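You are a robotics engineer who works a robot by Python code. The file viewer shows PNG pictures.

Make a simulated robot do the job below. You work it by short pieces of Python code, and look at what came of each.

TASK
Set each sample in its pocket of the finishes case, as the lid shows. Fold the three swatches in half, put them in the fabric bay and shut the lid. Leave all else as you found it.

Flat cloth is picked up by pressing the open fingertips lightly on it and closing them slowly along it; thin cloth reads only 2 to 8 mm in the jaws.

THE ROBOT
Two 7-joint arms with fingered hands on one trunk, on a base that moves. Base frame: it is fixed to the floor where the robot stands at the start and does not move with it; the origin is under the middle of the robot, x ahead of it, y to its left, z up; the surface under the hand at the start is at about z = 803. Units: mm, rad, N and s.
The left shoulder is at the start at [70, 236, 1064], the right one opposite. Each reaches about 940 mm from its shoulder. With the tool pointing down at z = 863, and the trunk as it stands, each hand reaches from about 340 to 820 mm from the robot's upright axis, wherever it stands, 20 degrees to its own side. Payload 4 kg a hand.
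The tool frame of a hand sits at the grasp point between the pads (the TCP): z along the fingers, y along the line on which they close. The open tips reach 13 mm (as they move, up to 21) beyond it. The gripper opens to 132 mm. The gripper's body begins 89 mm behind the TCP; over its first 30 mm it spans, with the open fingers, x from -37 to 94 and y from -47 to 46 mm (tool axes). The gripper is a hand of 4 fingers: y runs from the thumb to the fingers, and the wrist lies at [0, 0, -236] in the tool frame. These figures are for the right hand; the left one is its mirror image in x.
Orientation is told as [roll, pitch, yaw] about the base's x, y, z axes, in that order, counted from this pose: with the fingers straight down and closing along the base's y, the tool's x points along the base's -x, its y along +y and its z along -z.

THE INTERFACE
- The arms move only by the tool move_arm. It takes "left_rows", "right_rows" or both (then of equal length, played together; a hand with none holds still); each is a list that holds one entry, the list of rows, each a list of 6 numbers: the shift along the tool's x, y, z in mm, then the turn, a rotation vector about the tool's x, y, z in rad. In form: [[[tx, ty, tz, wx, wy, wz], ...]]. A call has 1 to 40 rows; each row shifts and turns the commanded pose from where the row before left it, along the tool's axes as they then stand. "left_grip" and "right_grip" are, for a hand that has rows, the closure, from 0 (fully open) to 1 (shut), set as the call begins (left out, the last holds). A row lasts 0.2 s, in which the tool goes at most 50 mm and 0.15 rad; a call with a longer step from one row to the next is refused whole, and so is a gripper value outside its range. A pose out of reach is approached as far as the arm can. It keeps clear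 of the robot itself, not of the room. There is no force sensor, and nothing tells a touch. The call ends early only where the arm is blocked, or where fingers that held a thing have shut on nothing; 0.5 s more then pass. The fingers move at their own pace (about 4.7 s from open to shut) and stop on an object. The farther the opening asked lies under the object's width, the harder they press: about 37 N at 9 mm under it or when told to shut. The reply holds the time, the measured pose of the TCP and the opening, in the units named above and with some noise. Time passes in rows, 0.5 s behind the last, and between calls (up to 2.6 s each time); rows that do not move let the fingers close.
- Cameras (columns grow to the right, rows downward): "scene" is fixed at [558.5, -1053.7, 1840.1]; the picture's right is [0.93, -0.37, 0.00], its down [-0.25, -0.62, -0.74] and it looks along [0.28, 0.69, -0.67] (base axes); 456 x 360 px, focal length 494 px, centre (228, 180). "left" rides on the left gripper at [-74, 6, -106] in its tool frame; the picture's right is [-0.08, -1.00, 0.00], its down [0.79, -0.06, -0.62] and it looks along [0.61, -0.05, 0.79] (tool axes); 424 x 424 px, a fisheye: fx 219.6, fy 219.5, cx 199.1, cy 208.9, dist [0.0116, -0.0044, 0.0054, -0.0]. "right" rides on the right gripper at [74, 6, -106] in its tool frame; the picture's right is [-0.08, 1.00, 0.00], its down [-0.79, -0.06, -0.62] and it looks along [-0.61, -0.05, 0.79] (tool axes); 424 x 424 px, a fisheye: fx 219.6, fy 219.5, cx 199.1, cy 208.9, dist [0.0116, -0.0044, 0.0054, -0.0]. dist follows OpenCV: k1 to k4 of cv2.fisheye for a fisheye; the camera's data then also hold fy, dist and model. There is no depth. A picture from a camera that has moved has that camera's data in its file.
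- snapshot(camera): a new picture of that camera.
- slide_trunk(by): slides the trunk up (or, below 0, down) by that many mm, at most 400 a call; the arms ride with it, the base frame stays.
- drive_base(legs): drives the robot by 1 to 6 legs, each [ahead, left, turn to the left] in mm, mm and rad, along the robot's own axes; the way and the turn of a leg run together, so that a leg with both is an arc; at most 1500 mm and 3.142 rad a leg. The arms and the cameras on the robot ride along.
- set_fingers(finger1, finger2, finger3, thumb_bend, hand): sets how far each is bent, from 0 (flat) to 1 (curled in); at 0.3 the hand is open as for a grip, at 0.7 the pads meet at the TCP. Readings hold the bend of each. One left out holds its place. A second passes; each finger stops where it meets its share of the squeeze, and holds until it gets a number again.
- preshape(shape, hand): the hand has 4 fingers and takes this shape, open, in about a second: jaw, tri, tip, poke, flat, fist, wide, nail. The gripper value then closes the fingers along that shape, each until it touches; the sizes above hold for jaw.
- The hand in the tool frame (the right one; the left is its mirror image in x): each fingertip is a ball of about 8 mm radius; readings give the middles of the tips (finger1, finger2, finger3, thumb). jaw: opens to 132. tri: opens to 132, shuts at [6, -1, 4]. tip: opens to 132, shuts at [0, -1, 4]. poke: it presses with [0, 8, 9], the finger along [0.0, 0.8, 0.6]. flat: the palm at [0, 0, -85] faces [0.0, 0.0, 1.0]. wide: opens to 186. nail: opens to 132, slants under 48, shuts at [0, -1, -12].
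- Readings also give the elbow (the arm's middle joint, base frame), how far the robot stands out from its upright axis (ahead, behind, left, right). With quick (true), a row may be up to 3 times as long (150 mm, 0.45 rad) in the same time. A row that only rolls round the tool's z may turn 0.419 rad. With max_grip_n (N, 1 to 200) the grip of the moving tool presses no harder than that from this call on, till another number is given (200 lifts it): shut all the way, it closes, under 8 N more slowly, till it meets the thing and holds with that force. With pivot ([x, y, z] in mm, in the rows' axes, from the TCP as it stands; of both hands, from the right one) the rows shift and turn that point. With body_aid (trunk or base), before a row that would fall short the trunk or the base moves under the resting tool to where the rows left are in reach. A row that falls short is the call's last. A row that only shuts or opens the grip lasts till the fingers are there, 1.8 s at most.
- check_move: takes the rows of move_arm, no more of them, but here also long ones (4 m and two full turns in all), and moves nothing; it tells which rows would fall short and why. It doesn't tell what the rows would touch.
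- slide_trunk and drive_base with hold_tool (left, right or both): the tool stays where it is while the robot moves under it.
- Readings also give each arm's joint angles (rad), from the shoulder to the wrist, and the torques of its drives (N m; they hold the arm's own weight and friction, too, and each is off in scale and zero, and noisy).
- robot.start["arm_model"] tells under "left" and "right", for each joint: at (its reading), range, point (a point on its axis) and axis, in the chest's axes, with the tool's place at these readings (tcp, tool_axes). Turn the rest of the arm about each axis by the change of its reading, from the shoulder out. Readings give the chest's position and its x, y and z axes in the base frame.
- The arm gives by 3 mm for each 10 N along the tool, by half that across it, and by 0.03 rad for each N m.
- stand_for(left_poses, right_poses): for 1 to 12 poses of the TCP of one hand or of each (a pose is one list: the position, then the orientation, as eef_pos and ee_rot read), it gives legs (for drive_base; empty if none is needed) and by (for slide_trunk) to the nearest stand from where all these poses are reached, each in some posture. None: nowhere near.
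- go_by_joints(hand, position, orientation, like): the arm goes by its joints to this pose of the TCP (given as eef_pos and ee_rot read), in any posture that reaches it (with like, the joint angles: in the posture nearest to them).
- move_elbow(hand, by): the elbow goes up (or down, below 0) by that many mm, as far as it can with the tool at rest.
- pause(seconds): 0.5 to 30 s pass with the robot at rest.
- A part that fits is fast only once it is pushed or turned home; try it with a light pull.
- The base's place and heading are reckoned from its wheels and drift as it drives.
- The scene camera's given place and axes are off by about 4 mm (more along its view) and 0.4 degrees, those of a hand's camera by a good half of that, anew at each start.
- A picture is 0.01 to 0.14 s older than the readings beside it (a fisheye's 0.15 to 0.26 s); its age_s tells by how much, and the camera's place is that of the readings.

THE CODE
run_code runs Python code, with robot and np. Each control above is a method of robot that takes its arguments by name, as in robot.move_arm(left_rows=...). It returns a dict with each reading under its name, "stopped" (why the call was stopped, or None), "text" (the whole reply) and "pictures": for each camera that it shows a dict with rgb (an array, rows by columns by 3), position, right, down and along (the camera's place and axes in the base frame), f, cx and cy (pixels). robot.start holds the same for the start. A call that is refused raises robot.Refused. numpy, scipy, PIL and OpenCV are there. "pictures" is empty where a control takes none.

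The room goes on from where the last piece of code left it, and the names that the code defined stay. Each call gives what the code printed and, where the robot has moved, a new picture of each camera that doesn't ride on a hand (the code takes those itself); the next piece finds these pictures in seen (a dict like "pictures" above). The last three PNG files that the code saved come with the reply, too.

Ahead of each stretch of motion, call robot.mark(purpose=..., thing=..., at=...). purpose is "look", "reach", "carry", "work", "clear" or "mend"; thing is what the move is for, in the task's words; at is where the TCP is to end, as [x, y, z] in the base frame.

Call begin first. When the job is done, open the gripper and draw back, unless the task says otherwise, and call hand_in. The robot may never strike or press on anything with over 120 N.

Request:
begin()

```text
The code runs in /workdir/runs/start0.
time_s: 0.0
left_eef_pos: [553.0, -5.7, 957.6]
left_ee_rot: [0.002, 0.004, -0.007]
left_width: 132.0
left_shape: jaw
left_bend: [0.3, 0.3, 0.3, 0.3]
left_fingertips: [[-22.7, 74.0, 5.3], [-0.1, 73.8, 5.6], [22.8, 74.1, 4.5], [0.1, -76.1, 4.1]]
left_joint angles: [2.328, 0.002, -2.121, 1.374, -1.208, 0.843, -1.836]
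left_joint torques: [19.26, 6.48, 8.39, -4.43, -0.29, -0.21, -0.04]
left_elbow: [334.0, 210.0, 1291.1]
right_eef_pos: [512.5, -388.6, 1044.5]
right_ee_rot: [0.009, -0.002, 0.005]
right_width: 132.0
right_shape: jaw
right_bend: [0.3, 0.3, 0.3, 0.3]
right_fingertips: [[24.1, 74.0, 4.8], [-0.3, 73.9, 4.6], [-23.5, 73.3, 4.9], [-0.7, -74.6, 4.8]]
right_joint angles: [-0.396, 2.557, 0.475, 1.518, -1.449, 0.89, 0.45]
right_joint torques: [15.48, 7.58, 6.09, -5.48, -0.07, 0.09, -0.02]
right_elbow: [210.8, -414.9, 1327.9]
trunk travel left (down, up): [-544.0, 396.0]
robot x, y, heading: [-4.0, -2.0, -0.001]
stands out: [660.0, 290.0, 300.0, 500.0]
chest position: [3.7, -1.4, 1064.0]
chest axes: [[1.0, 0.0, -0.0035], [0.0, 1.0, 0.0013], [0.0035, -0.0013, 1.0]]
at 0 s; pictures: scene
```

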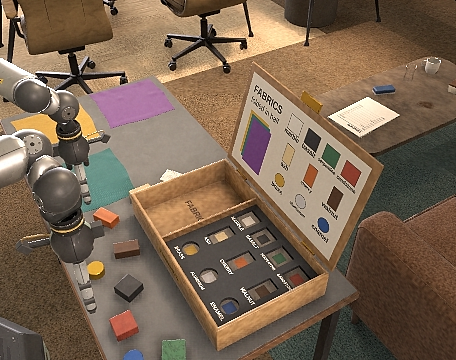

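```python
from PIL import Image
import numpy as np, json
print(robot.start.keys())
print(robot.start['arm_model'])
P={}
for c in ['scene','left','right']:
    r=robot.snapshot(camera=c)
    p=r['pictures'][c]; P[c]=p
    print(c,{k:v for k,v in p.items() if k!='rgb'})
    im=Image.fromarray(p['rgb'])
    im.resize((im.width*3,im.height*3),Image.LANCZOS).save(c+'.png')
```

```text
dict_keys(['stopped', 'text', 'time_s', 'left_eef_pos', 'left_ee_rot', 'left_width', 'left_shape', 'left_bend', 'left_fingertips', 'left_joint angles', 'left_joint torques', 'left_elbow', 'right_eef_pos', 'right_ee_rot', 'right_width', 'right_shape', 'right_bend', 'right_fingertips', 'right_joint angles', 'right_joint torques', 'right_elbow', 'trunk travel left (down, up)', 'robot x, y, heading', 'stands out', 'chest position', 'chest axes', 'pictures', 'arm_model'])
{'left': {'at': [2.32775, 0.00244, -2.11988, 1.37375, -1.20724, 0.84334, -1.83609], 'range': [[-1.15192, 2.96706], [-0.40143, 2.56563], [-2.56563, 2.56563], [0.03491, 2.51327], [-1.46608, 1.46608], [-2.00713, 2.00713], [-3.00197, 3.00197]], 'point': [[66.3, 163.7, 0.3], [66.3, 236.9, 0.2], [141.8, 237.3, 72.0], [329.3, 211.3, 227.8], [488.3, -17.7, 186.0], [545.3, -2.8, 134.0], [545.5, -2.8, 79.0]], 'axis': [[0.0, -1.0, 0.0013], [-0.6893, 0.001, 0.7245], [-0.7245, -0.0033, -0.6893], [0.587, 0.5211, -0.6195], [-0.6397, -0.1704, -0.7495], [-0.2549, 0.967, -0.0022], [-0.0044, 0.0011, 1.0]], 'slides': [False, False, False, False, False, False, False], 'tcp': [546.3, -3.0, -102.3], 'tool_axes': [[-1.0, 0.0075, -0.0044], [0.0075, 1.0, -0.0011], [0.0044, -0.0011, -1.0]]}, 'right': {'at': [-0.39584, 2.55691, 0.47473, 1.51791, -1.44845, 0.89047, 0.4496], 'range': [[-1.15192, 2.96706], [-0.40143, 2.56563], [-2.56563, 2.56563], [0.03491, 2.51327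], [-1.46608, 1.46608], [-2.00713, 2.00713], [-3.00197, 3.00197]], 'point': [[66.3, -160.8, 0.7], [66.3, -234.1, 0.8], [99.5, -291.5, 81.2], [205.8, -413.5, 265.4], [476.0, -333.0, 271.1], [503.2, -387.4, 221.5], [503.6, -387.1, 166.5]], 'axis': [[0.0, -1.0, 0.0013], [-0.924, 0.0005, 0.3824], [0.3188, -0.551, 0.7712], [-0.2346, 0.7425, 0.6274], [0.2699, -0.5703, 0.7758], [0.8982, 0.4394, 0.0105], [0.0084, 0.0067, -0.9999]], 'slides': [False, False, False, False, False, False, False], 'tcp': [505.2, -385.8, -14.8], 'tool_axes': [[-1.0, -0.0053, -0.0085], [-0.0053, 1.0, 0.0067], [0.0084, 0.0067, -0.9999]]}}
scene {'position': array([  558.5, -1053.7,  1840.1]), 'right': array([ 0.928 , -0.3726,  0.    ]), 'down': array([-0.2506, -0.6242, -0.74  ]), 'along': array([ 0.2757,  0.6867, -0.6727]), 'f': 494.5, 'cx': 228.0, 'cy': 180.0, 'age_s': 0.031}
left {'position': array([6.2650e+02, 5.0000e-01, 1.0639e+03]), 'right': array([ 0.0689, -0.9976, -0.0015]), 'down': array([-0.7832, -0.0551,  0.6193]), 'along': array([-0.6179, -0.0414, -0.7852]), 'f': 219.6, 'cx': 199.1, 'cy': 208.9, 'fy': 219.5, 'dist': array([ 0.0116, -0.0044,  0.0054, -0.    ]), 'model': 'fisheye', 'age_s': 0.175}
right {'position': array([ 438.8, -383.7, 1150.3]), 'right': array([0.0731, 0.9972, 0.0092]), 'down': array([ 0.7847, -0.0632,  0.6166]), 'along': array([ 0.6156, -0.0379, -0.7873]), 'f': 219.6, 'cx': 199.1, 'cy': 208.9, 'fy': 219.5, 'dist': array([ 0.0116, -0.0044,  0.0054, -0.    ]), 'model': 'fisheye', 'age_s': 0.187}
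at 0 s; pictures: scene.png, left.png, right.png
```

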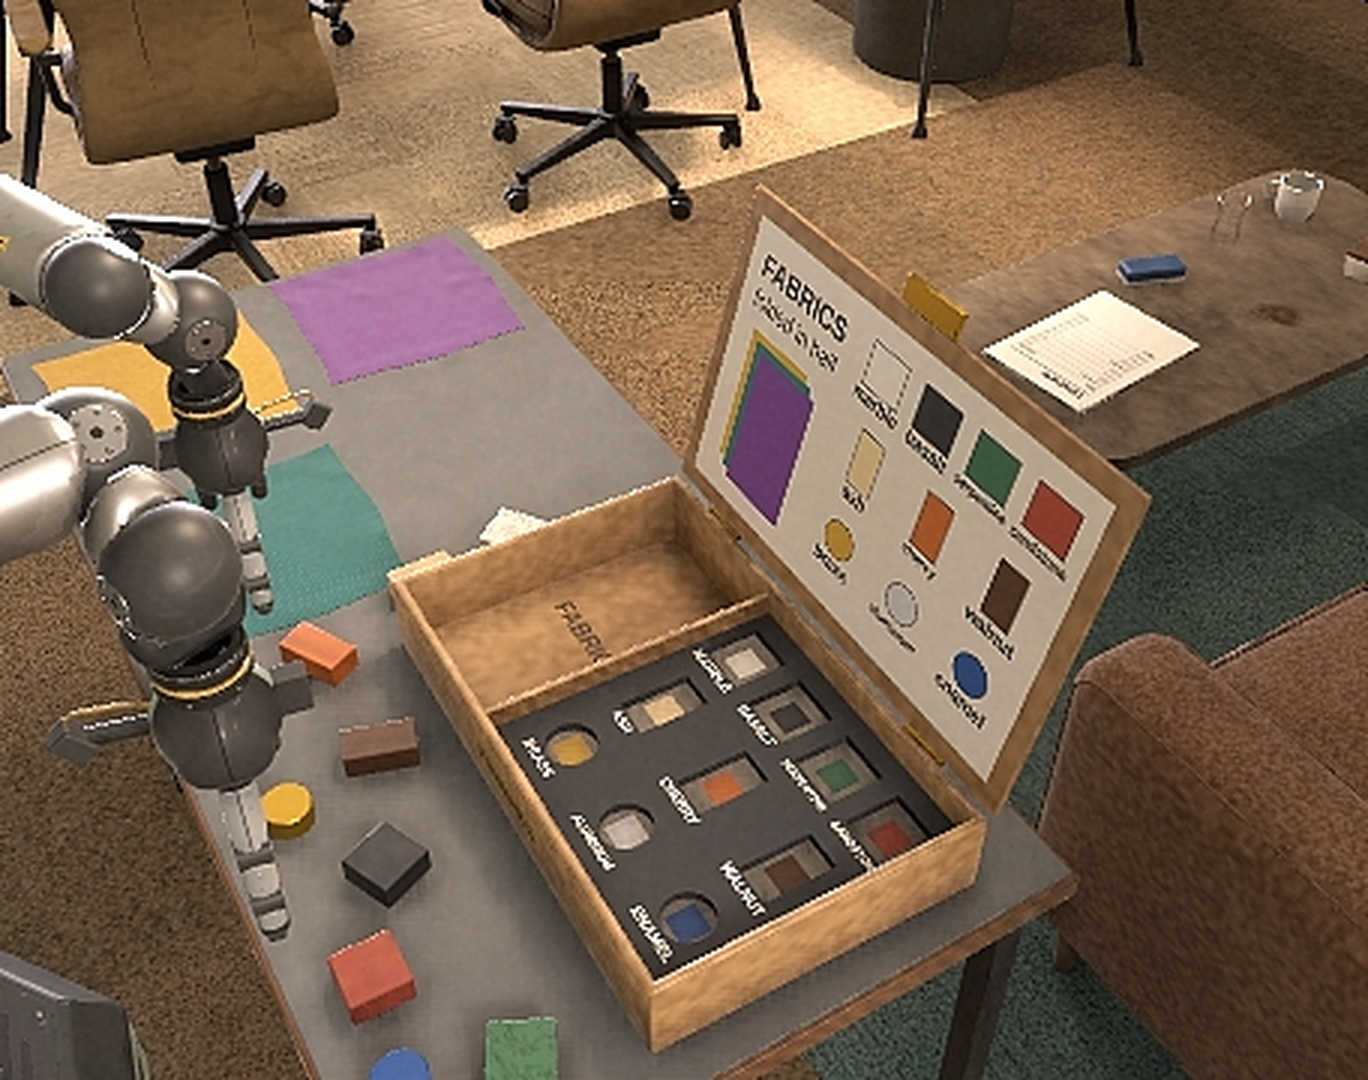

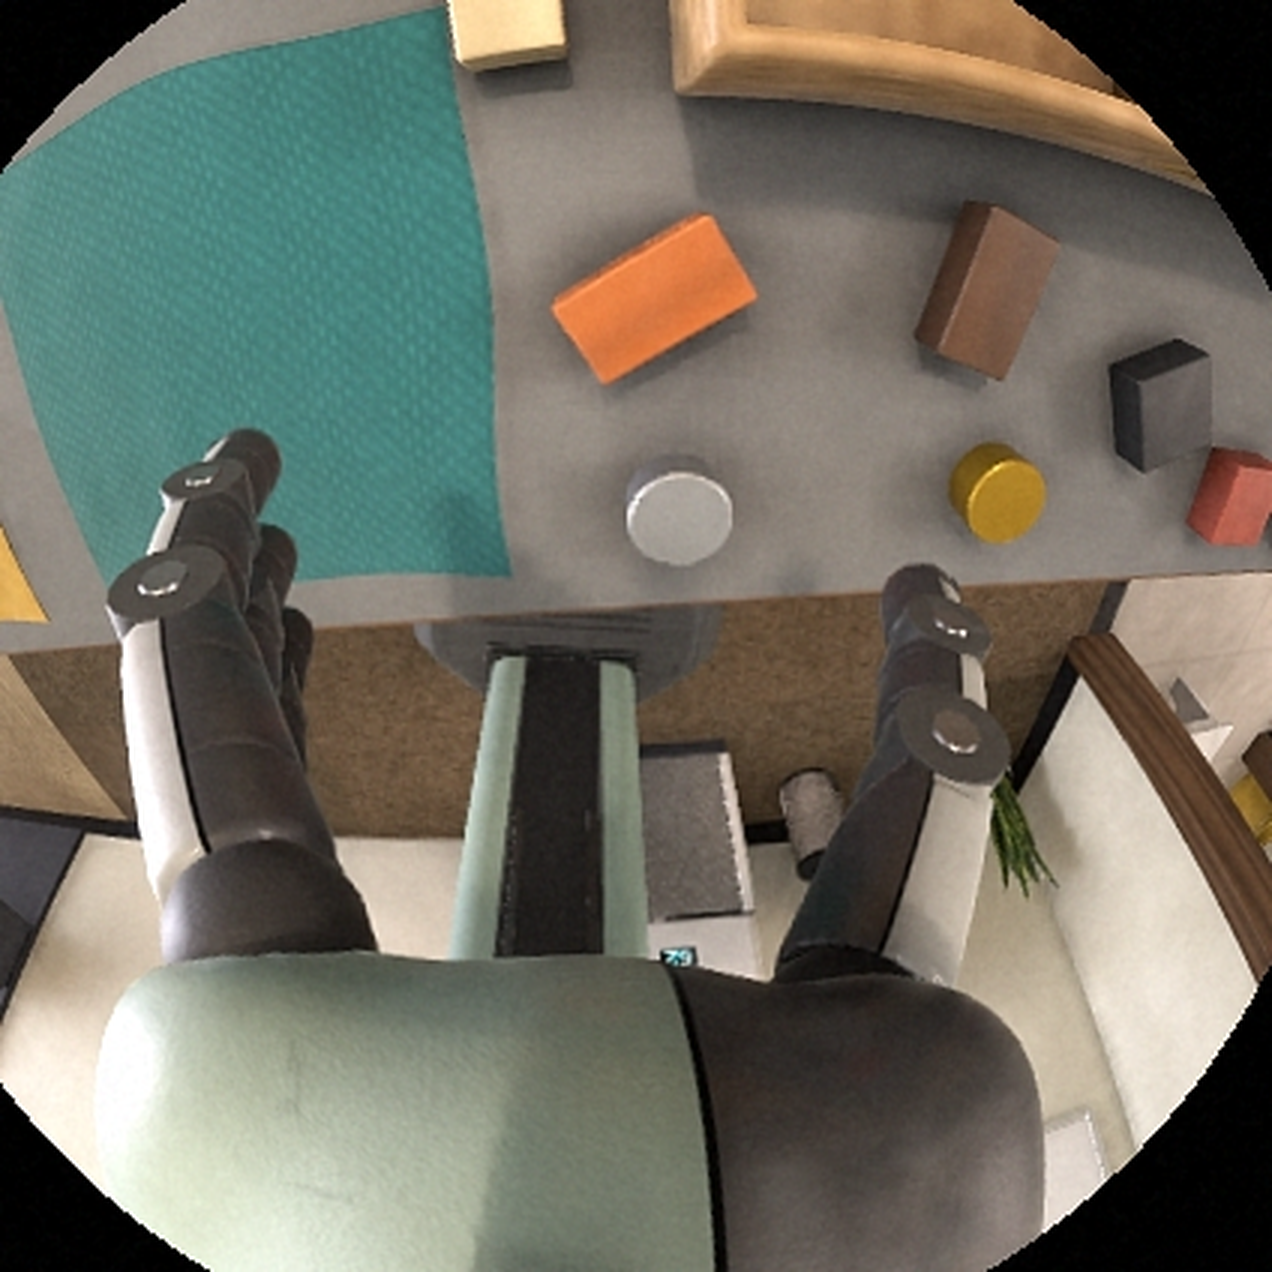

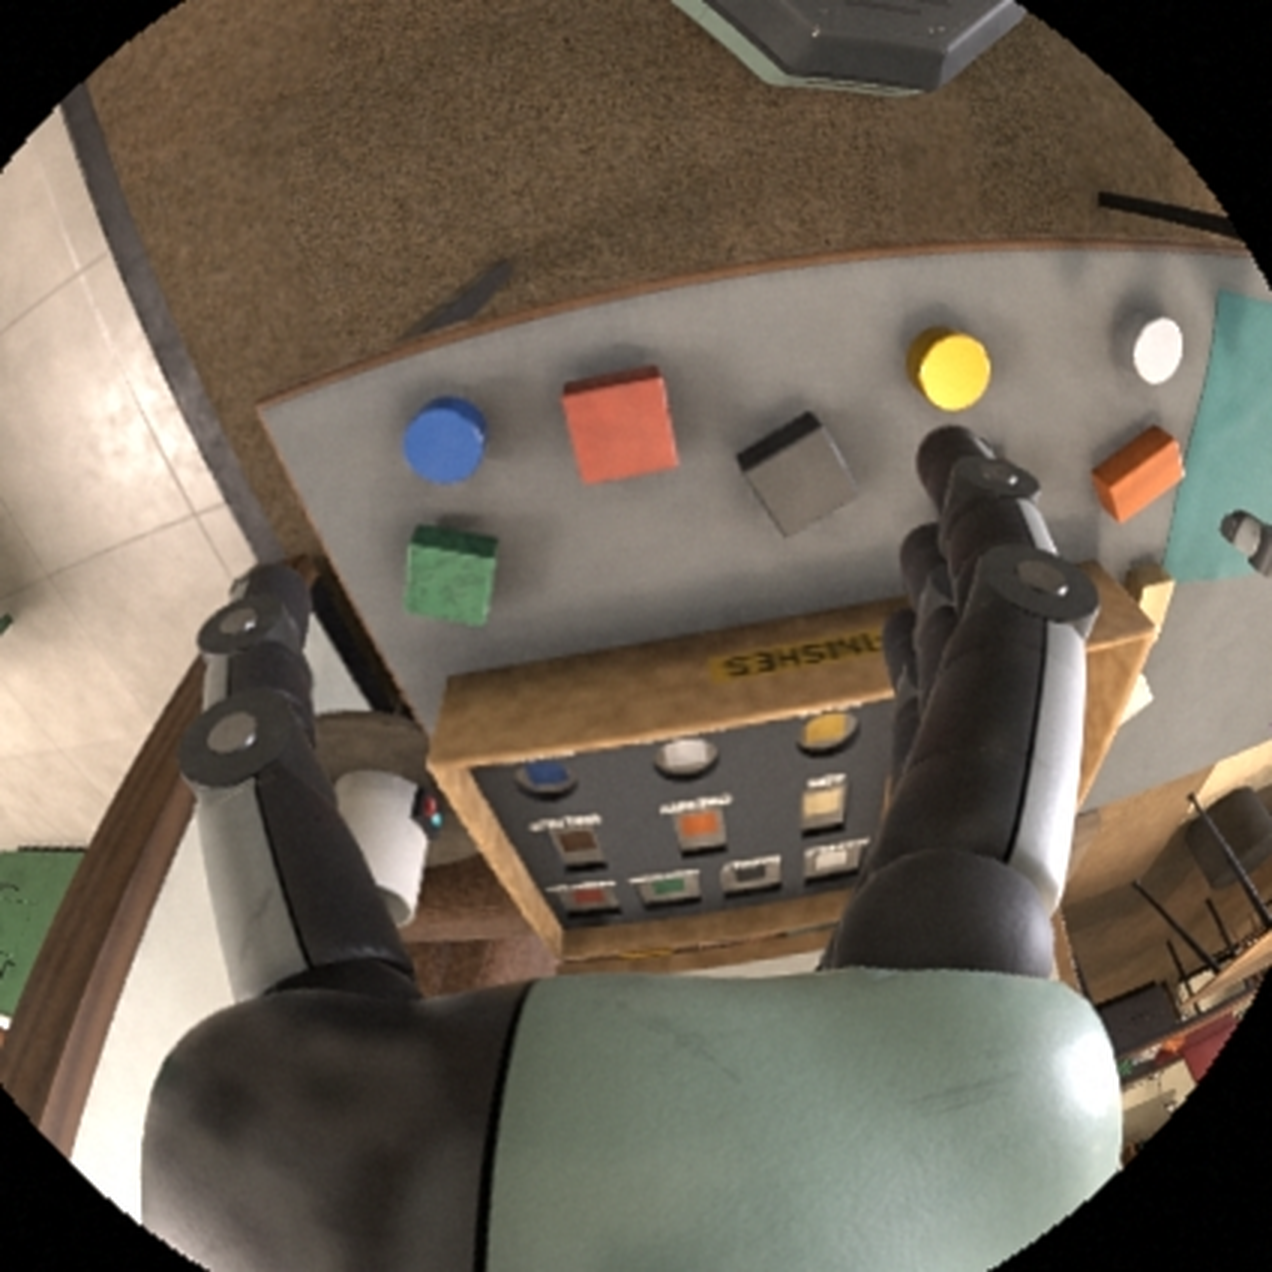

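```python
import cv2
from scipy.spatial.transform import Rotation as Rot
from PIL import ImageDraw
def cam_R(p): return np.array([p['right'],p['down'],p['along']],float)
def proj(p,X):
    X=np.asarray(X,float); c=(X-p['position'])@cam_R(p).T
    if p.get('model')=='fisheye':
        r=np.hypot(c[...,0],c[...,1]); th=np.arctan2(r,c[...,2]); k=p['dist']
        td=th*(1+k[0]*th**2+k[1]*th**4+k[2]*th**6+k[3]*th**8)
        s=td/np.maximum(r,1e-9)
        return np.stack([p['f']*c[...,0]*s+p['cx'],p['fy']*c[...,1]*s+p['cy']],-1)
    return np.stack([p['f']*c[...,0]/c[...,2]+p['cx'],p['f']*c[...,1]/c[...,2]+p['cy']],-1)
def ray(p,uv):
    u,v=uv
    if p.get('model')=='fisheye':
        x=(u-p['cx'])/p['f']; y=(v-p['cy'])/p['fy']; td=np.hypot(x,y); k=p['dist']; th=td
        for i in range(20): th=td/(1+k[0]*th**2+k[1]*th**4+k[2]*th**6+k[3]*th**8)
        d=np.array([x/td*np.sin(th),y/td*np.sin(th),np.cos(th)])
    else:
        d=np.array([(u-p['cx'])/p['f'],(v-p['cy'])/p['f'],1.]); d/=np.linalg.norm(d)
    return d@cam_R(p)
def onz(p,uv,z):
    d=ray(p,uv); return p['position']+d*(z-p['position'][2])/d[2]
def tri(obs):
    A=np.zeros((3,3)); b=np.zeros(3)
    for p,uv in obs:
        d=ray(p,uv); d=d/np.linalg.norm(d); M=np.eye(3)-np.outer(d,d); A+=M; b+=M@p['position']
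    X=np.linalg.solve(A,b)
    return X,[np.round(proj(p,X)-uv,1) for p,uv in obs]
def top(p,z,x0,x1,y0,y1,s=2,grid=50,name=None):
    # picture: up = +x, left = +y
    xs=x1-(np.arange(int((x1-x0)*s))+.5)/s; ys=y1-(np.arange(int((y1-y0)*s))+.5)/s
    X,Y=np.meshgrid(xs,ys,indexing='ij')
    uv=proj(p,np.stack([X,Y,np.full_like(X,z)],-1)).astype(np.float32)
    im=cv2.remap(p['rgb'],uv[...,0],uv[...,1],cv2.INTER_CUBIC)
    im=Image.fromarray(im)
    if grid:
        d=ImageDraw.Draw(im,'RGBA')
        for x in range(int(np.ceil(x0/grid)*grid),int(x1)+1,grid):
            d.line([(0,(x1-x)*s),(im.width,(x1-x)*s)],fill=(0,255,255,70)); d.text((2,(x1-x)*s),str(x),fill=(255,255,0,255))
        for y in range(int(np.ceil(y0/grid)*grid),int(y1)+1,grid):
            d.line([((y1-y)*s,0),((y1-y)*s,im.height)],fill=(0,255,255,70)); d.text(((y1-y)*s+2,2),str(y),fill=(255,255,0,255))
    if name: im.save(name)
    return im
def up(uv,k=3): return (np.array(uv,float)+.5)/k-.5
top(P['scene'],803,350,1100,-600,800,1,name='a.png')
top(P['left'],803,350,800,-400,400,1.6,name='b.png')
top(P['right'],803,350,1100,-600,200,1.6,name='c.png')
# triangulate some
print('red corner',tri([(P['scene'],up((385,930))),(P['right'],up((677,464)))]))
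print('red corner',tri([(P['scene'],up((330,956))),(P['right'],up((660,377)))]))
print('case front right top',tri([(P['scene'],up((652,990))),(P['right'],up((428,764)))]))
print('case front right bot',tri([(P['scene'],up((655,1051))),(P['right'],up((448,678)))]))
print('case front left top',tri([(P['scene'],up((389,577))),(P['right'],up((1155,635)))]))
print('yellow',tri([(P['scene'],up((288,803))),(P['right'],up((954,372))),(P['left'],up((1006,502)))]))
print('orange',tri([(P['scene'],up((318,646))),(P['right'],up((1145,480))),(P['left'],up((655,299)))]))
```

```text
red corner (array([ 585.67041071, -349.44099343,  821.43764165]), [array([ 0.3, -0.4]), array([-0.5, -0.6])])
red corner (array([ 538.67017171, -355.75678477,  818.13146296]), [array([-0.2,  0.3]), array([0.3, 0.5])])
case front right top (array([ 749.83555755, -513.40126872,  882.78714009]), [array([-0.,  0.]), array([ 0., -0.])])
case front right bot (array([ 750.93548485, -514.28631518,  798.58736636]), [array([ 0.1, -0.3]), array([-0.2, -0.3])])
case front left top (array([673.79593634, -30.43062238, 894.80979979]), [array([-0.3, -0.5]), array([-0.8, -0.1])])
yellow (array([ 531.29228464, -193.90339088,  823.86106181]), [array([-2.6, -0.6]), array([-0.6, -0.7]), array([ 2. , -4.6])])
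orange (array([593.10171884, -22.78281842, 827.30832676]), [array([-2.1, -0.6]), array([-0.8, -0.5]), array([ 1.6, -4.9])])
at 0 s; pictures: a.png, b.png, c.png
```

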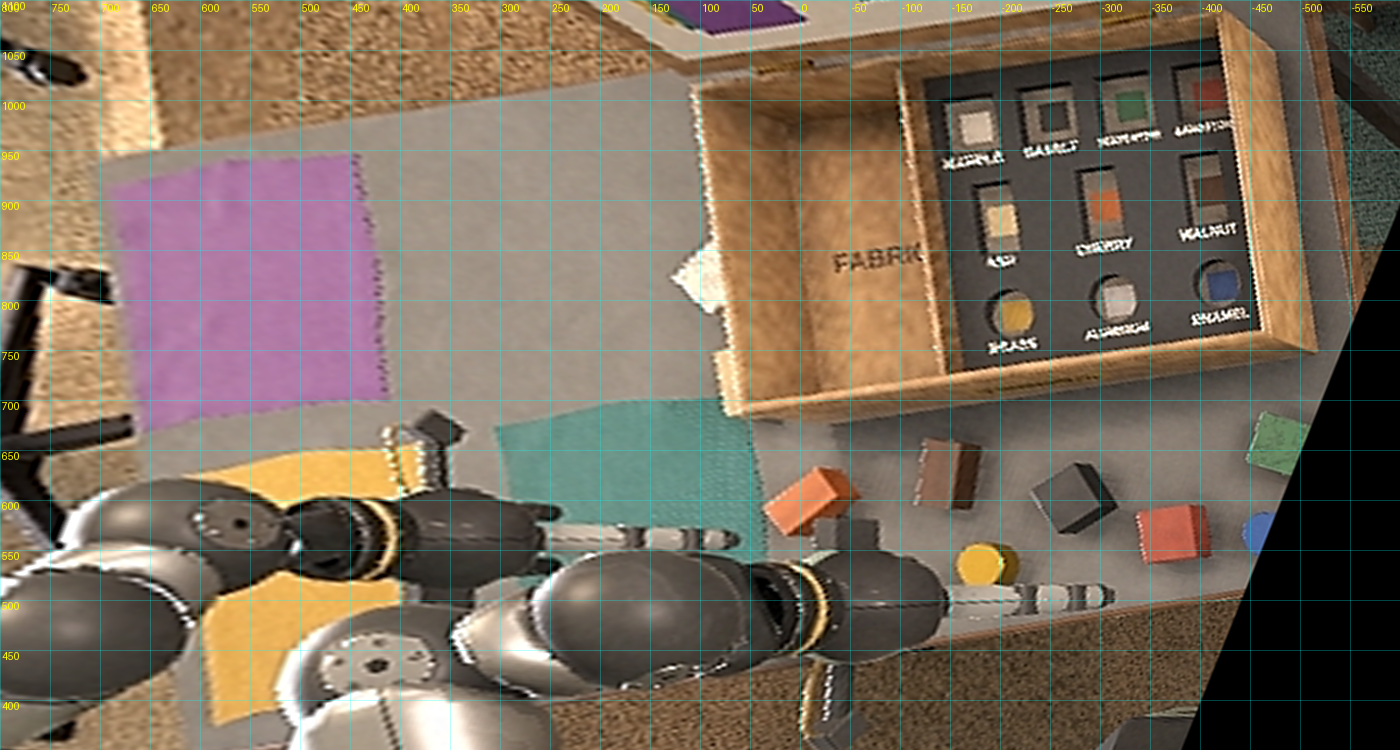

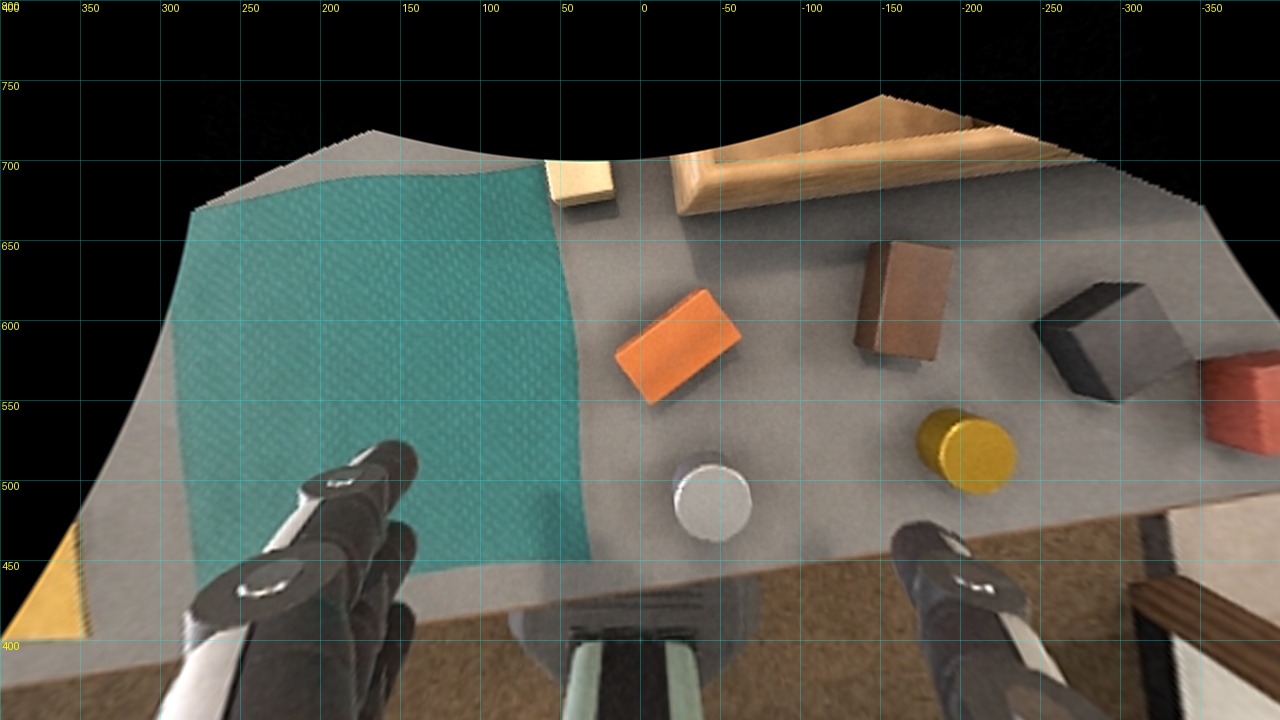

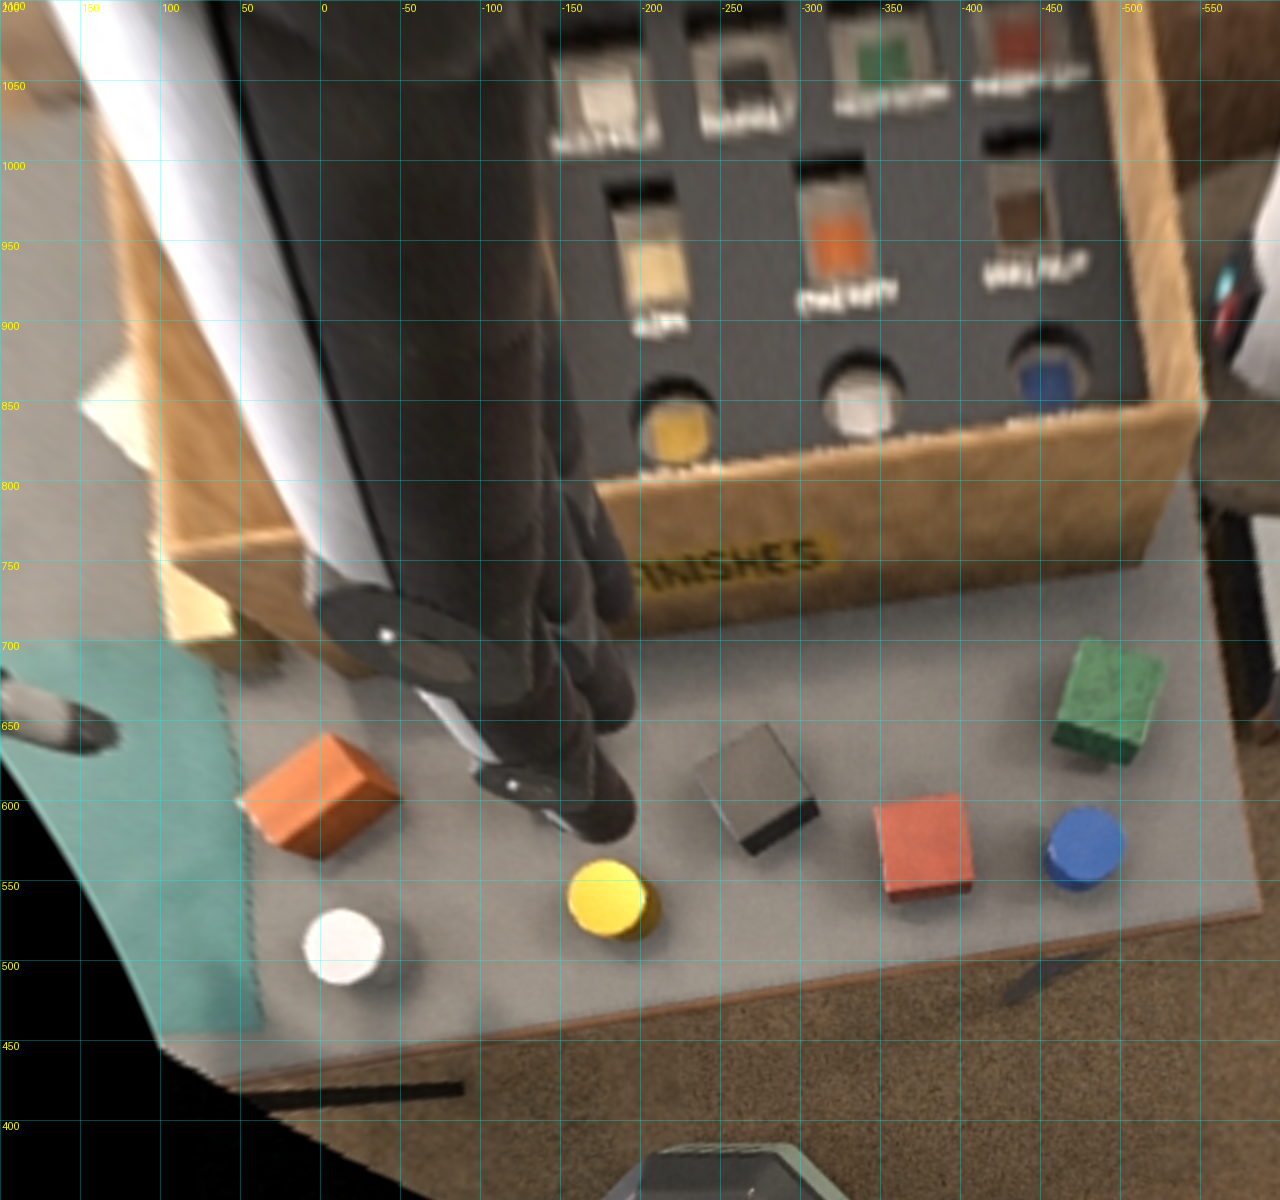

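```python
def snap(c,n=4):
    ps=[robot.snapshot(camera=c)['pictures'][c] for i in range(n)]
    p=dict(ps[-1]); p['rgb']=np.clip(np.mean([q['rgb'].astype(float) for q in ps],0)+.5,0,255).astype(np.uint8)
    for k in ['position','right','down','along']: p[k]=np.mean([q[k] for q in ps],0)
    return p
def zoom(p,u0,v0,u1,v1,k,name=None,pts=None,lines=None,gamma=1.0):
    a=p['rgb']
    if gamma!=1: a=(255*(a/255.)**gamma).astype(np.uint8)
    im=Image.fromarray(a).crop((u0,v0,u1,v1)).resize(((u1-u0)*k,(v1-v0)*k),Image.LANCZOS)
    d=ImageDraw.Draw(im,'RGBA')
    f=lambda q:((q[0]+.5-u0)*k,(q[1]+.5-v0)*k)
    if pts is not None:
        for X in pts:
            x,y=f(proj(p,X)); d.ellipse([x-3,y-3,x+3,y+3],outline=(255,0,0,255))
    if lines is not None:
        for L in lines:
            L=np.array(L,float); Q=np.concatenate([np.linspace(L[i],L[i+1],10) for i in range(len(L)-1)])
            d.line([f(q) for q in proj(p,Q)],fill=(0,255,0,200),width=1)
    if name: im.save(name)
    return im
S0=snap('scene',10); L0=snap('left',6); R0=snap('right',6)
zoom(S0,120,140,360,360,6,'a.png')
zoom(S0,210,50,400,290,6,'b.png')
zoom(R0,120,170,400,340,5,'c.png')
```

```text
at 0 s; pictures: a.png, b.png, c.png
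```

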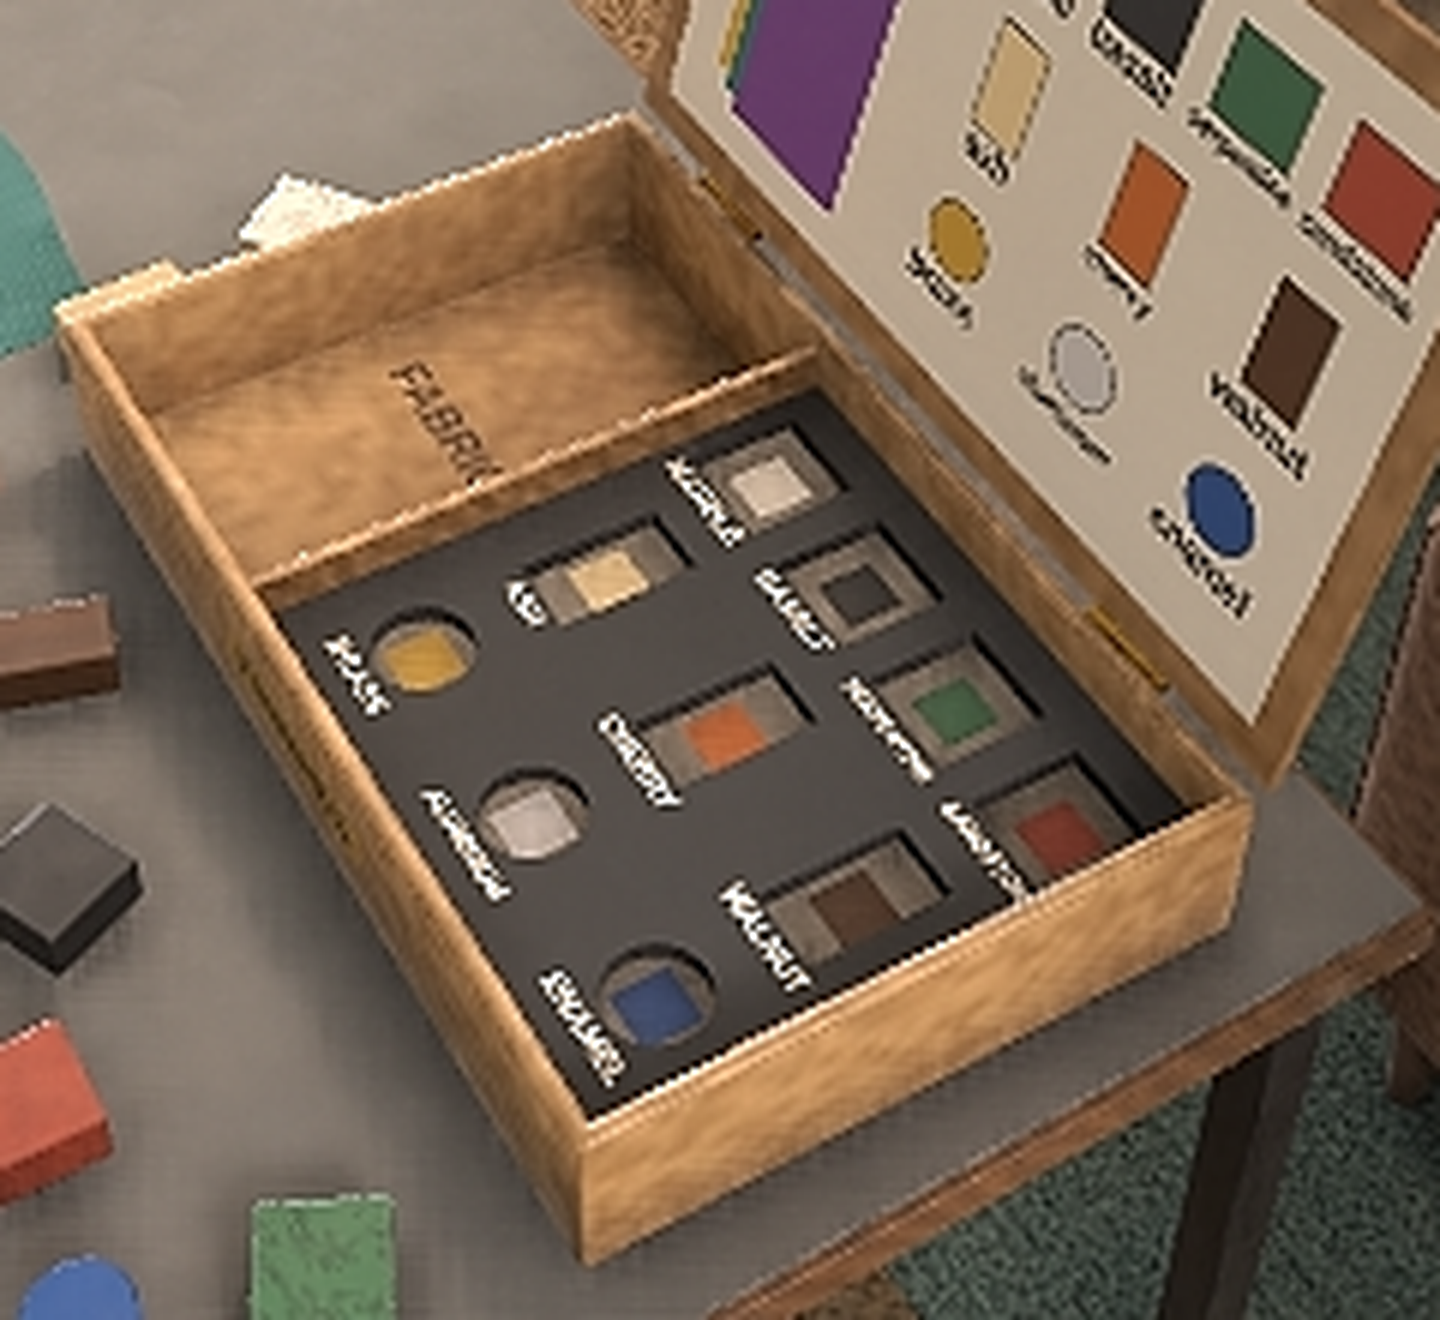

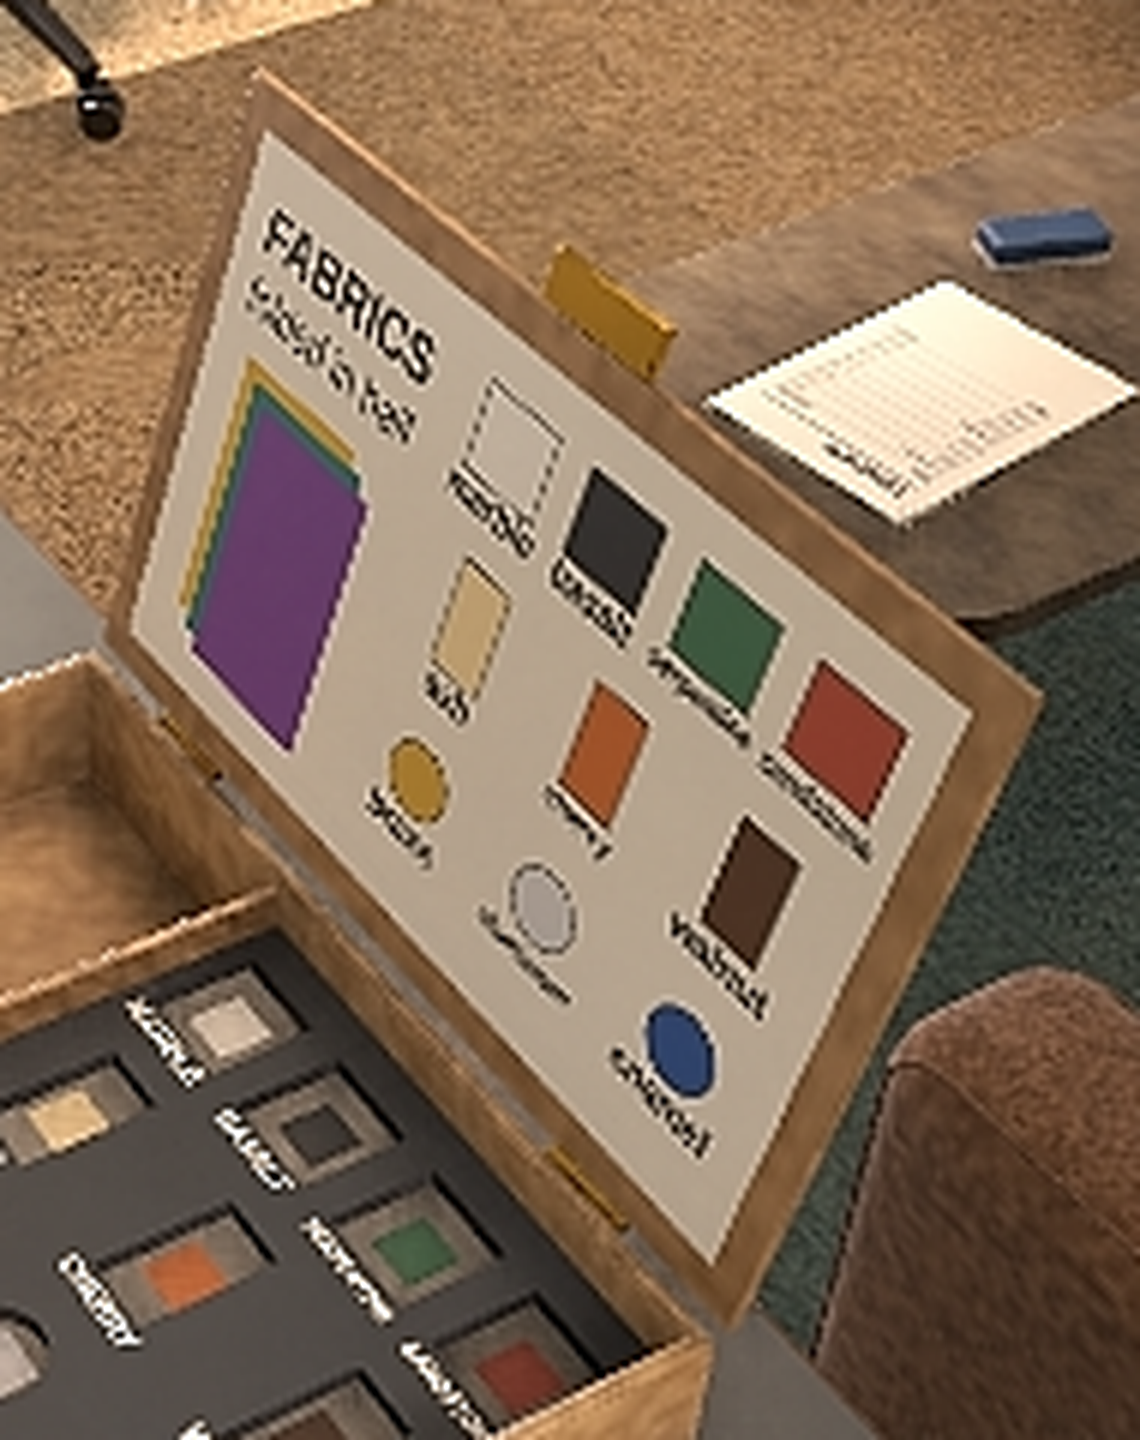

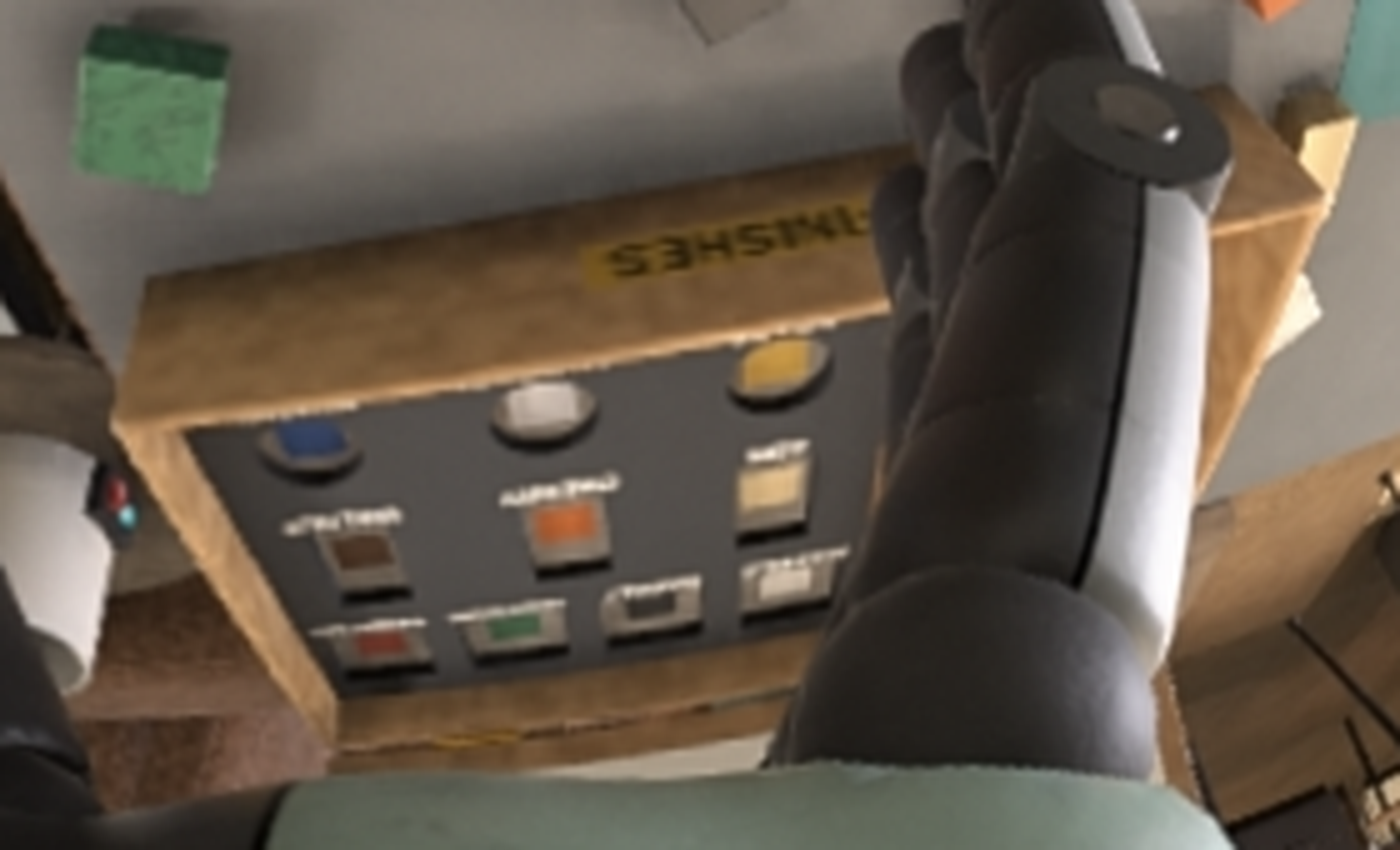

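```python
from scipy.optimize import least_squares
def zz(q,u0,v0,k): return np.array([q[0]/k-.5+u0,q[1]/k-.5+v0])
A=lambda q:zz(q,120,140,6); B=lambda q:zz(q,210,50,6); C=lambda q:zz(q,120,170,5)
names=['x','y','yaw','z0','D','W','H','t','fl','vd','hd','hf','ur','um','uf','v4','dv4','v3','dv3','sq','bl','bw','la','lu','lw','LL']
g0=dict(x=750,y=-513,yaw=.16,z0=801,D=300,W=490,H=85,t=8,fl=8,vd=330,hd=60,hf=35,ur=245,um=150,uf=60,v4=50,dv4=78,v3=62,dv3=105,sq=54,bl=75,bw=40,la=1.85,lu=305,lw=90,LL=300)
def c2b(g,q):
    q=np.asarray(q,float); c,s=np.cos(g['yaw']),np.sin(g['yaw'])
    return np.stack([g['x']+c*q[...,0]-s*q[...,1],g['y']+s*q[...,0]+c*q[...,1],g['z0']+q[...,2]],-1)
def obs(g):
    D,W,H,t=g['D'],g['W'],g['H'],g['t']; hf=g['hf']; o=[]
    o+=[('S',(0,0,H),A((587,1140))),('S',(0,0,0),A((586,1268))),('S',(D,0,H),A((1252,797))),('S',(D,0,0),A((1226,928))),('S',(0,W,H),A((56,312))),('S',(D,W,H),A((637,110))),
        ('S',(D-t,W-t,g['fl']),A((633,240))),('S',(D-t,g['vd'],g['hd']),A((816,352))),('S',(D-t,g['vd'],hf),A((820,385)))]
    def rect(u,v,l,w,RL,RR,FR,FL):
        for q,(a,b) in zip((RL,RR,FR,FL),((1,1),(1,-1),(-1,-1),(-1,1))):
            if q: o.append(('S',(u+a*l/2,v+b*w/2,hf),A(q)))
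    sq=g['sq']
    rect(g['ur'],g['v4']+3*g['dv4'],sq,sq,(790,424),(850,487),(748,532),(690,462))
    rect(g['ur'],g['v4']+2*g['dv4'],sq,sq,(878,520),(944,598),(842,645),(778,565))
    rect(g['ur'],g['v4']+1*g['dv4'],sq,sq,(974,632),(1047,712),(940,768),(872,675))
    rect(g['ur'],g['v4'],sq,sq,(1078,752),None,None,(975,800))
    rect(g['um'],g['v3']+2*g['dv3'],g['bl'],g['bw'],(654,513),(694,563),(565,625),(522,572))
    rect(g['um'],g['v3']+1*g['dv3'],g['bl'],g['bw'],(773,660),(819,718),(675,790),(632,725))
    rect(g['um'],g['v3'],g['bl'],g['bw'],(902,829),(953,893),(805,970),(755,900))
    for i,q,q2 in ((2,(424,650),(780,372)),(1,(533,814),(545,413)),(0,(657,994),(311,447))):
        o.append(('S',(g['uf'],g['v3']+i*g['dv3'],hf),A(q))); o.append(('R',(g['uf'],g['v3']+i*g['dv3'],hf),C(q2)))
    o+=[('R',(0,0,0),C((147,279))),('R',(0,0,H),C((112,423))),('R',(0,W,H),C((1326,200))),('R',(0,W,0),C((1228,85))),('R',(D-t,t,hf),C((339,700)))]
    for i,qa,qb in ((0,(340,602),(410,595)),(1,(535,577),(612,565)),(2,(737,545),(806,534))):
        o.append(('R',(g['um']+g['bl']/2,g['v3']+i*g['dv3']-g['bw']/2,hf),C(qa)));o.append(('R',(g['um']+g['bl']/2,g['v3']+i*g['dv3']+g['bw']/2,hf),C(qb)))
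    lp=lambda s,v:(g['lu']-s*np.cos(g['la']),v,g['lw']+s*np.sin(g['la']))
    o+=[('S',lp(g['LL'],W),B((256,72))),('S',lp(g['LL'],0),B((1036,697))),('S',lp(0,0),B((724,1325))),('S',lp(0,W),B((105,632)))]
    return o
def pert(p,d):
    q=dict(p); R=Rot.from_rotvec(d[3:]).as_matrix(); q['position']=p['position']+d[:3]
    for k in ['right','down','along']: q[k]=R@p[k]
    return q
def res(x):
    g=dict(zip(names,x)); e=x[len(names):]
    cams={'S':pert(S0,e[:6]),'R':pert(R0,e[6:12])}
    r=[(proj(cams[c],c2b(g,q))-uv)/.6 for c,q,uv in obs(g)]
    return np.concatenate(r+[e[:3]/4,e[3:6]/.006,e[6:9]/3,e[9:12]/.004,[(g['t']-8)/2,(g['fl']-8)/3,(g['z0']-803)/2]])
sol=least_squares(res,[g0[n] for n in names]+[0]*12,loss='soft_l1')
G=dict(zip(names,sol.x)); print({k:round(v,3) for k,v in G.items()}); print(np.round(sol.x[len(names):],4)); print(np.round(sol.fun,1))
S0c=pert(S0,sol.x[len(names):][:6]); SE=sol.x[len(names):][:6]
```

```text
{'x': np.float64(745.856), 'y': np.float64(-512.46), 'yaw': np.float64(0.142), 'z0': np.float64(802.861), 'D': np.float64(304.72), 'W': np.float64(497.054), 'H': np.float64(84.725), 't': np.float64(8.581), 'fl': np.float64(6.5), 'vd': np.float64(309.358), 'hd': np.float64(75.361), 'hf': np.float64(54.013), 'ur': np.float64(247.48), 'um': np.float64(155.069), 'uf': np.float64(63.683), 'v4': np.float64(46.449), 'dv4': np.float64(75.084), 'v3': np.float64(58.231), 'dv3': np.float64(100.089), 'sq': np.float64(52.7), 'bl': np.float64(69.102), 'bw': np.float64(36.709), 'la': np.float64(1.844), 'lu': np.float64(308.773), 'lw': np.float64(92.139), 'LL': np.float64(302.108)}
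[-1.6246e+00  2.5510e-01  2.1710e-01  2.8000e-03 -0.0000e+00  1.5000e-03
  8.8260e-01 -1.4350e-01  1.9140e-01 -1.9000e-03  1.2000e-03  3.0000e-04]
[-1.1  0.9  0.2 -1.1  1.   0.7  0.6 -0.8  3.1  1.  -0.6 -0.6 -1.  -0.4
  0.8  0.  -0.7 -0.1 -0.1 -2.1  0.3  0.4  1.  -0.1  0.5 -1.2  0.1  0.1
  0.1 -0.1  0.2 -0.2  0.  -0.2 -0.1 -0.  -0.6  0.9  0.2 -0.7 -0.2  1.2
 -0.4  0.  -1.   1.   0.4 -0.1  0.8  0.8 -1.5  0.3 -0.7 -0.4 -0.2  0.7
 -0.2  0.9  0.3 -0.6 -0.   0.4 -0.  -0.2  0.   0.2  0.2 -0.7  0.4 -0.2
 -0.4 -0.5  0.5  0.  -0.  -0.4 -0.2  0.4 -0.4  0.3 -0.7  0.6  0.2 -0.9
  0.3  0.9  0.9 -0.2 -1.3 -0.  -1.1 -1.4  0.5  0.1  0.7 -0.2  0.6  0.3
 -0.7  0.5 -0.6 -0.1  0.  -1.1  0.5 -0.  -0.5 -0.1  0.7 -0.3 -0.9  0.5
 -0.4  0.1  0.1  0.5 -0.   0.2  0.3 -0.   0.1 -0.5  0.3  0.1  0.3 -0.5
 -0.1]
at 0 s; pictures: none, as the robot has not moved
```

```python
AM=robot.start['arm_model']
R0tool=np.diag([-1.,1,-1])
def rpy2R(r): return Rot.from_euler('xyz',r).as_matrix()@R0tool
def R2rpy(R): return Rot.from_matrix(R@R0tool.T).as_euler('xyz')
def fk(h,q,full=False):
    m=AM[h]; R=np.eye(3); t=np.zeros(3); pts=[]; axs=[]
    for i in range(7):
        a=np.array(m['axis'][i]); a=a/np.linalg.norm(a); p=np.array(m['point'][i])
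        pts.append(R@p+t); axs.append(R@a)
        Ri=Rot.from_rotvec(a*(q[i]-m['at'][i])).as_matrix()
        t=t+R@(p-Ri@p); R=R@Ri
    P_=R@np.array(m['tcp'])+t; Rt=R@np.array(m['tool_axes']).T
    return (P_,Rt,np.array(pts),np.array(axs)) if full else (P_,Rt)
def ik(h,Pt,Rt,q0,it=150,mg=0.05):
    rg=np.array(AM[h]['range']); q=np.array(q0,float); lo,hi=rg[:,0]+mg,rg[:,1]-mg
    for i in range(it):
        p,R,pts,axs=fk(h,q,True)
        e=np.r_[Pt-p,300*Rot.from_matrix(Rt@R.T).as_rotvec()]
        if np.linalg.norm(e)<.3: break
        J=np.vstack([np.cross(axs,p-pts).T,300*axs.T])
        free=np.ones(7,bool)
        for k in range(3):
            Jf=J*free; dq=Jf.T@np.linalg.solve(Jf@Jf.T+100*np.eye(6),e)
            bad=((q<=lo+1e-6)&(dq<0))|((q>=hi-1e-6)&(dq>0))
            if not (bad&free).any(): break
            free&=~bad
        dq*=min(1,.25/max(abs(dq).max(),1e-9)); q=np.clip(q+dq,lo,hi)
    return q,np.linalg.norm(e)
for h in ['left','right']:
    p,R,pts,axs=fk(h,AM[h]['at'],True); print(h,p,np.round(R2rpy(R),3)); print(np.linalg.norm(pts[3]-pts[1]),np.linalg.norm(pts[5]-pts[3]),np.linalg.norm(p-pts[5]))
CY=G['yaw']
def b2c(X):
    X=np.asarray(X,float); c,s=np.cos(CY),np.sin(CY); d=X-np.array([G['x'],G['y'],G['z0']])
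    return np.stack([c*d[...,0]+s*d[...,1],-s*d[...,0]+c*d[...,1],d[...,2]],-1)
cb=lambda u,v,w=0:c2b(G,(u,v,w))
# reach map along u for right hand, yaw 0,+-90
for dz in (0,-100,100):
  for yaw in (0,1.57,-1.57):
    out=[]
    for y in (-236,-100,0):
        q=np.array(AM['right']['at']); ok=[]
        for x in list(range(500,860,10)):
            q,e=ik('right',np.array([x,y,872-1064-dz]),rpy2R([0,0,yaw]),q)
            if e<1: ok.append(x)
        q=np.array(AM['right']['at'])
        for x in list(range(500,150,-10)):
            q,e=ik('right',np.array([x,y,822-1064-dz]),rpy2R([0,0,yaw]),q)
            if e<1: ok.append(x)
        out.append((y,min(ok),max(ok)) if ok else None)
    print(dz,yaw,out)
# finger joints in the tool frame
def tool_cam(h):
    s=1 if h=='right' else -1
    st=robot.start; Rt=rpy2R(st[h+'_ee_rot']); p=dict(R0 if h=='right' else L0)
    p['position']=Rt.T@(p['position']-st[h+'_eef_pos'])
    for k in ['right','down','along']: p[k]=Rt.T@p[k]
    return p
TR=tool_cam('right'); print(TR['position'],TR['right'],TR['down'],TR['along'])
def onx(p,uv,x):
    d=ray(p,uv); return p['position']+d*(x-p['position'][0])/d[0]
for n,uv,x in (('th small',(240,625),9),('th big',(236,735),11),('f1 small',(1003,480),32),('f1 big',(1043,577),34),('f1tip',(948,460),23),('thtip',(275,595),0)):
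    print(n,np.round(onx(TR,up(uv),x),1))
print(proj(TR,[23,74,5])*3+1,proj(TR,[0,-76,4])*3+1)
```

```text
left [ 546.3   -3.  -102.3] [-0.001 -0.004 -0.007]
348.74936559082084 318.26600509636586 236.30220058222056
right [ 505.2 -385.8  -14.8] [ 0.007 -0.008  0.005]
348.79473906582933 301.75350867885527 236.31388025251502
0 0 [(-236, 360, 550), None, None]
0 1.57 [(-236, 360, 550), None, None]
0 -1.57 [(-236, 390, 550), None, None]
-100 0 [(-236, 340, 500), None, None]
-100 1.57 [(-236, 340, 500), None, None]
-100 -1.57 [(-236, 370, 500), None, None]
100 0 [(-236, 340, 540), None, None]
100 1.57 [(-236, 340, 540), None, None]
100 -1.57 [(-236, 380, 540), None, None]
[  73.46283165    6.22173521 -105.89543133] [-7.81033093e-02  9.96863059e-01 -7.21680857e-05] [-0.78560582 -0.06158478 -0.61560921] [-0.61382698 -0.04807252  0.7881285 ]
th small [  9.  -68.  -15.4]
th big [ 11.  -53.1 -46.4]
f1 small [ 32.   67.  -21.2]
f1 big [ 34.   55.3 -50.8]
f1tip [23.  72.   6.1]
thtip [  0.  -73.7   8. ]
[958.63433094 462.48038323] [260.16400426 606.08145691]
at 0 s; pictures: none, as the robot has not moved
```

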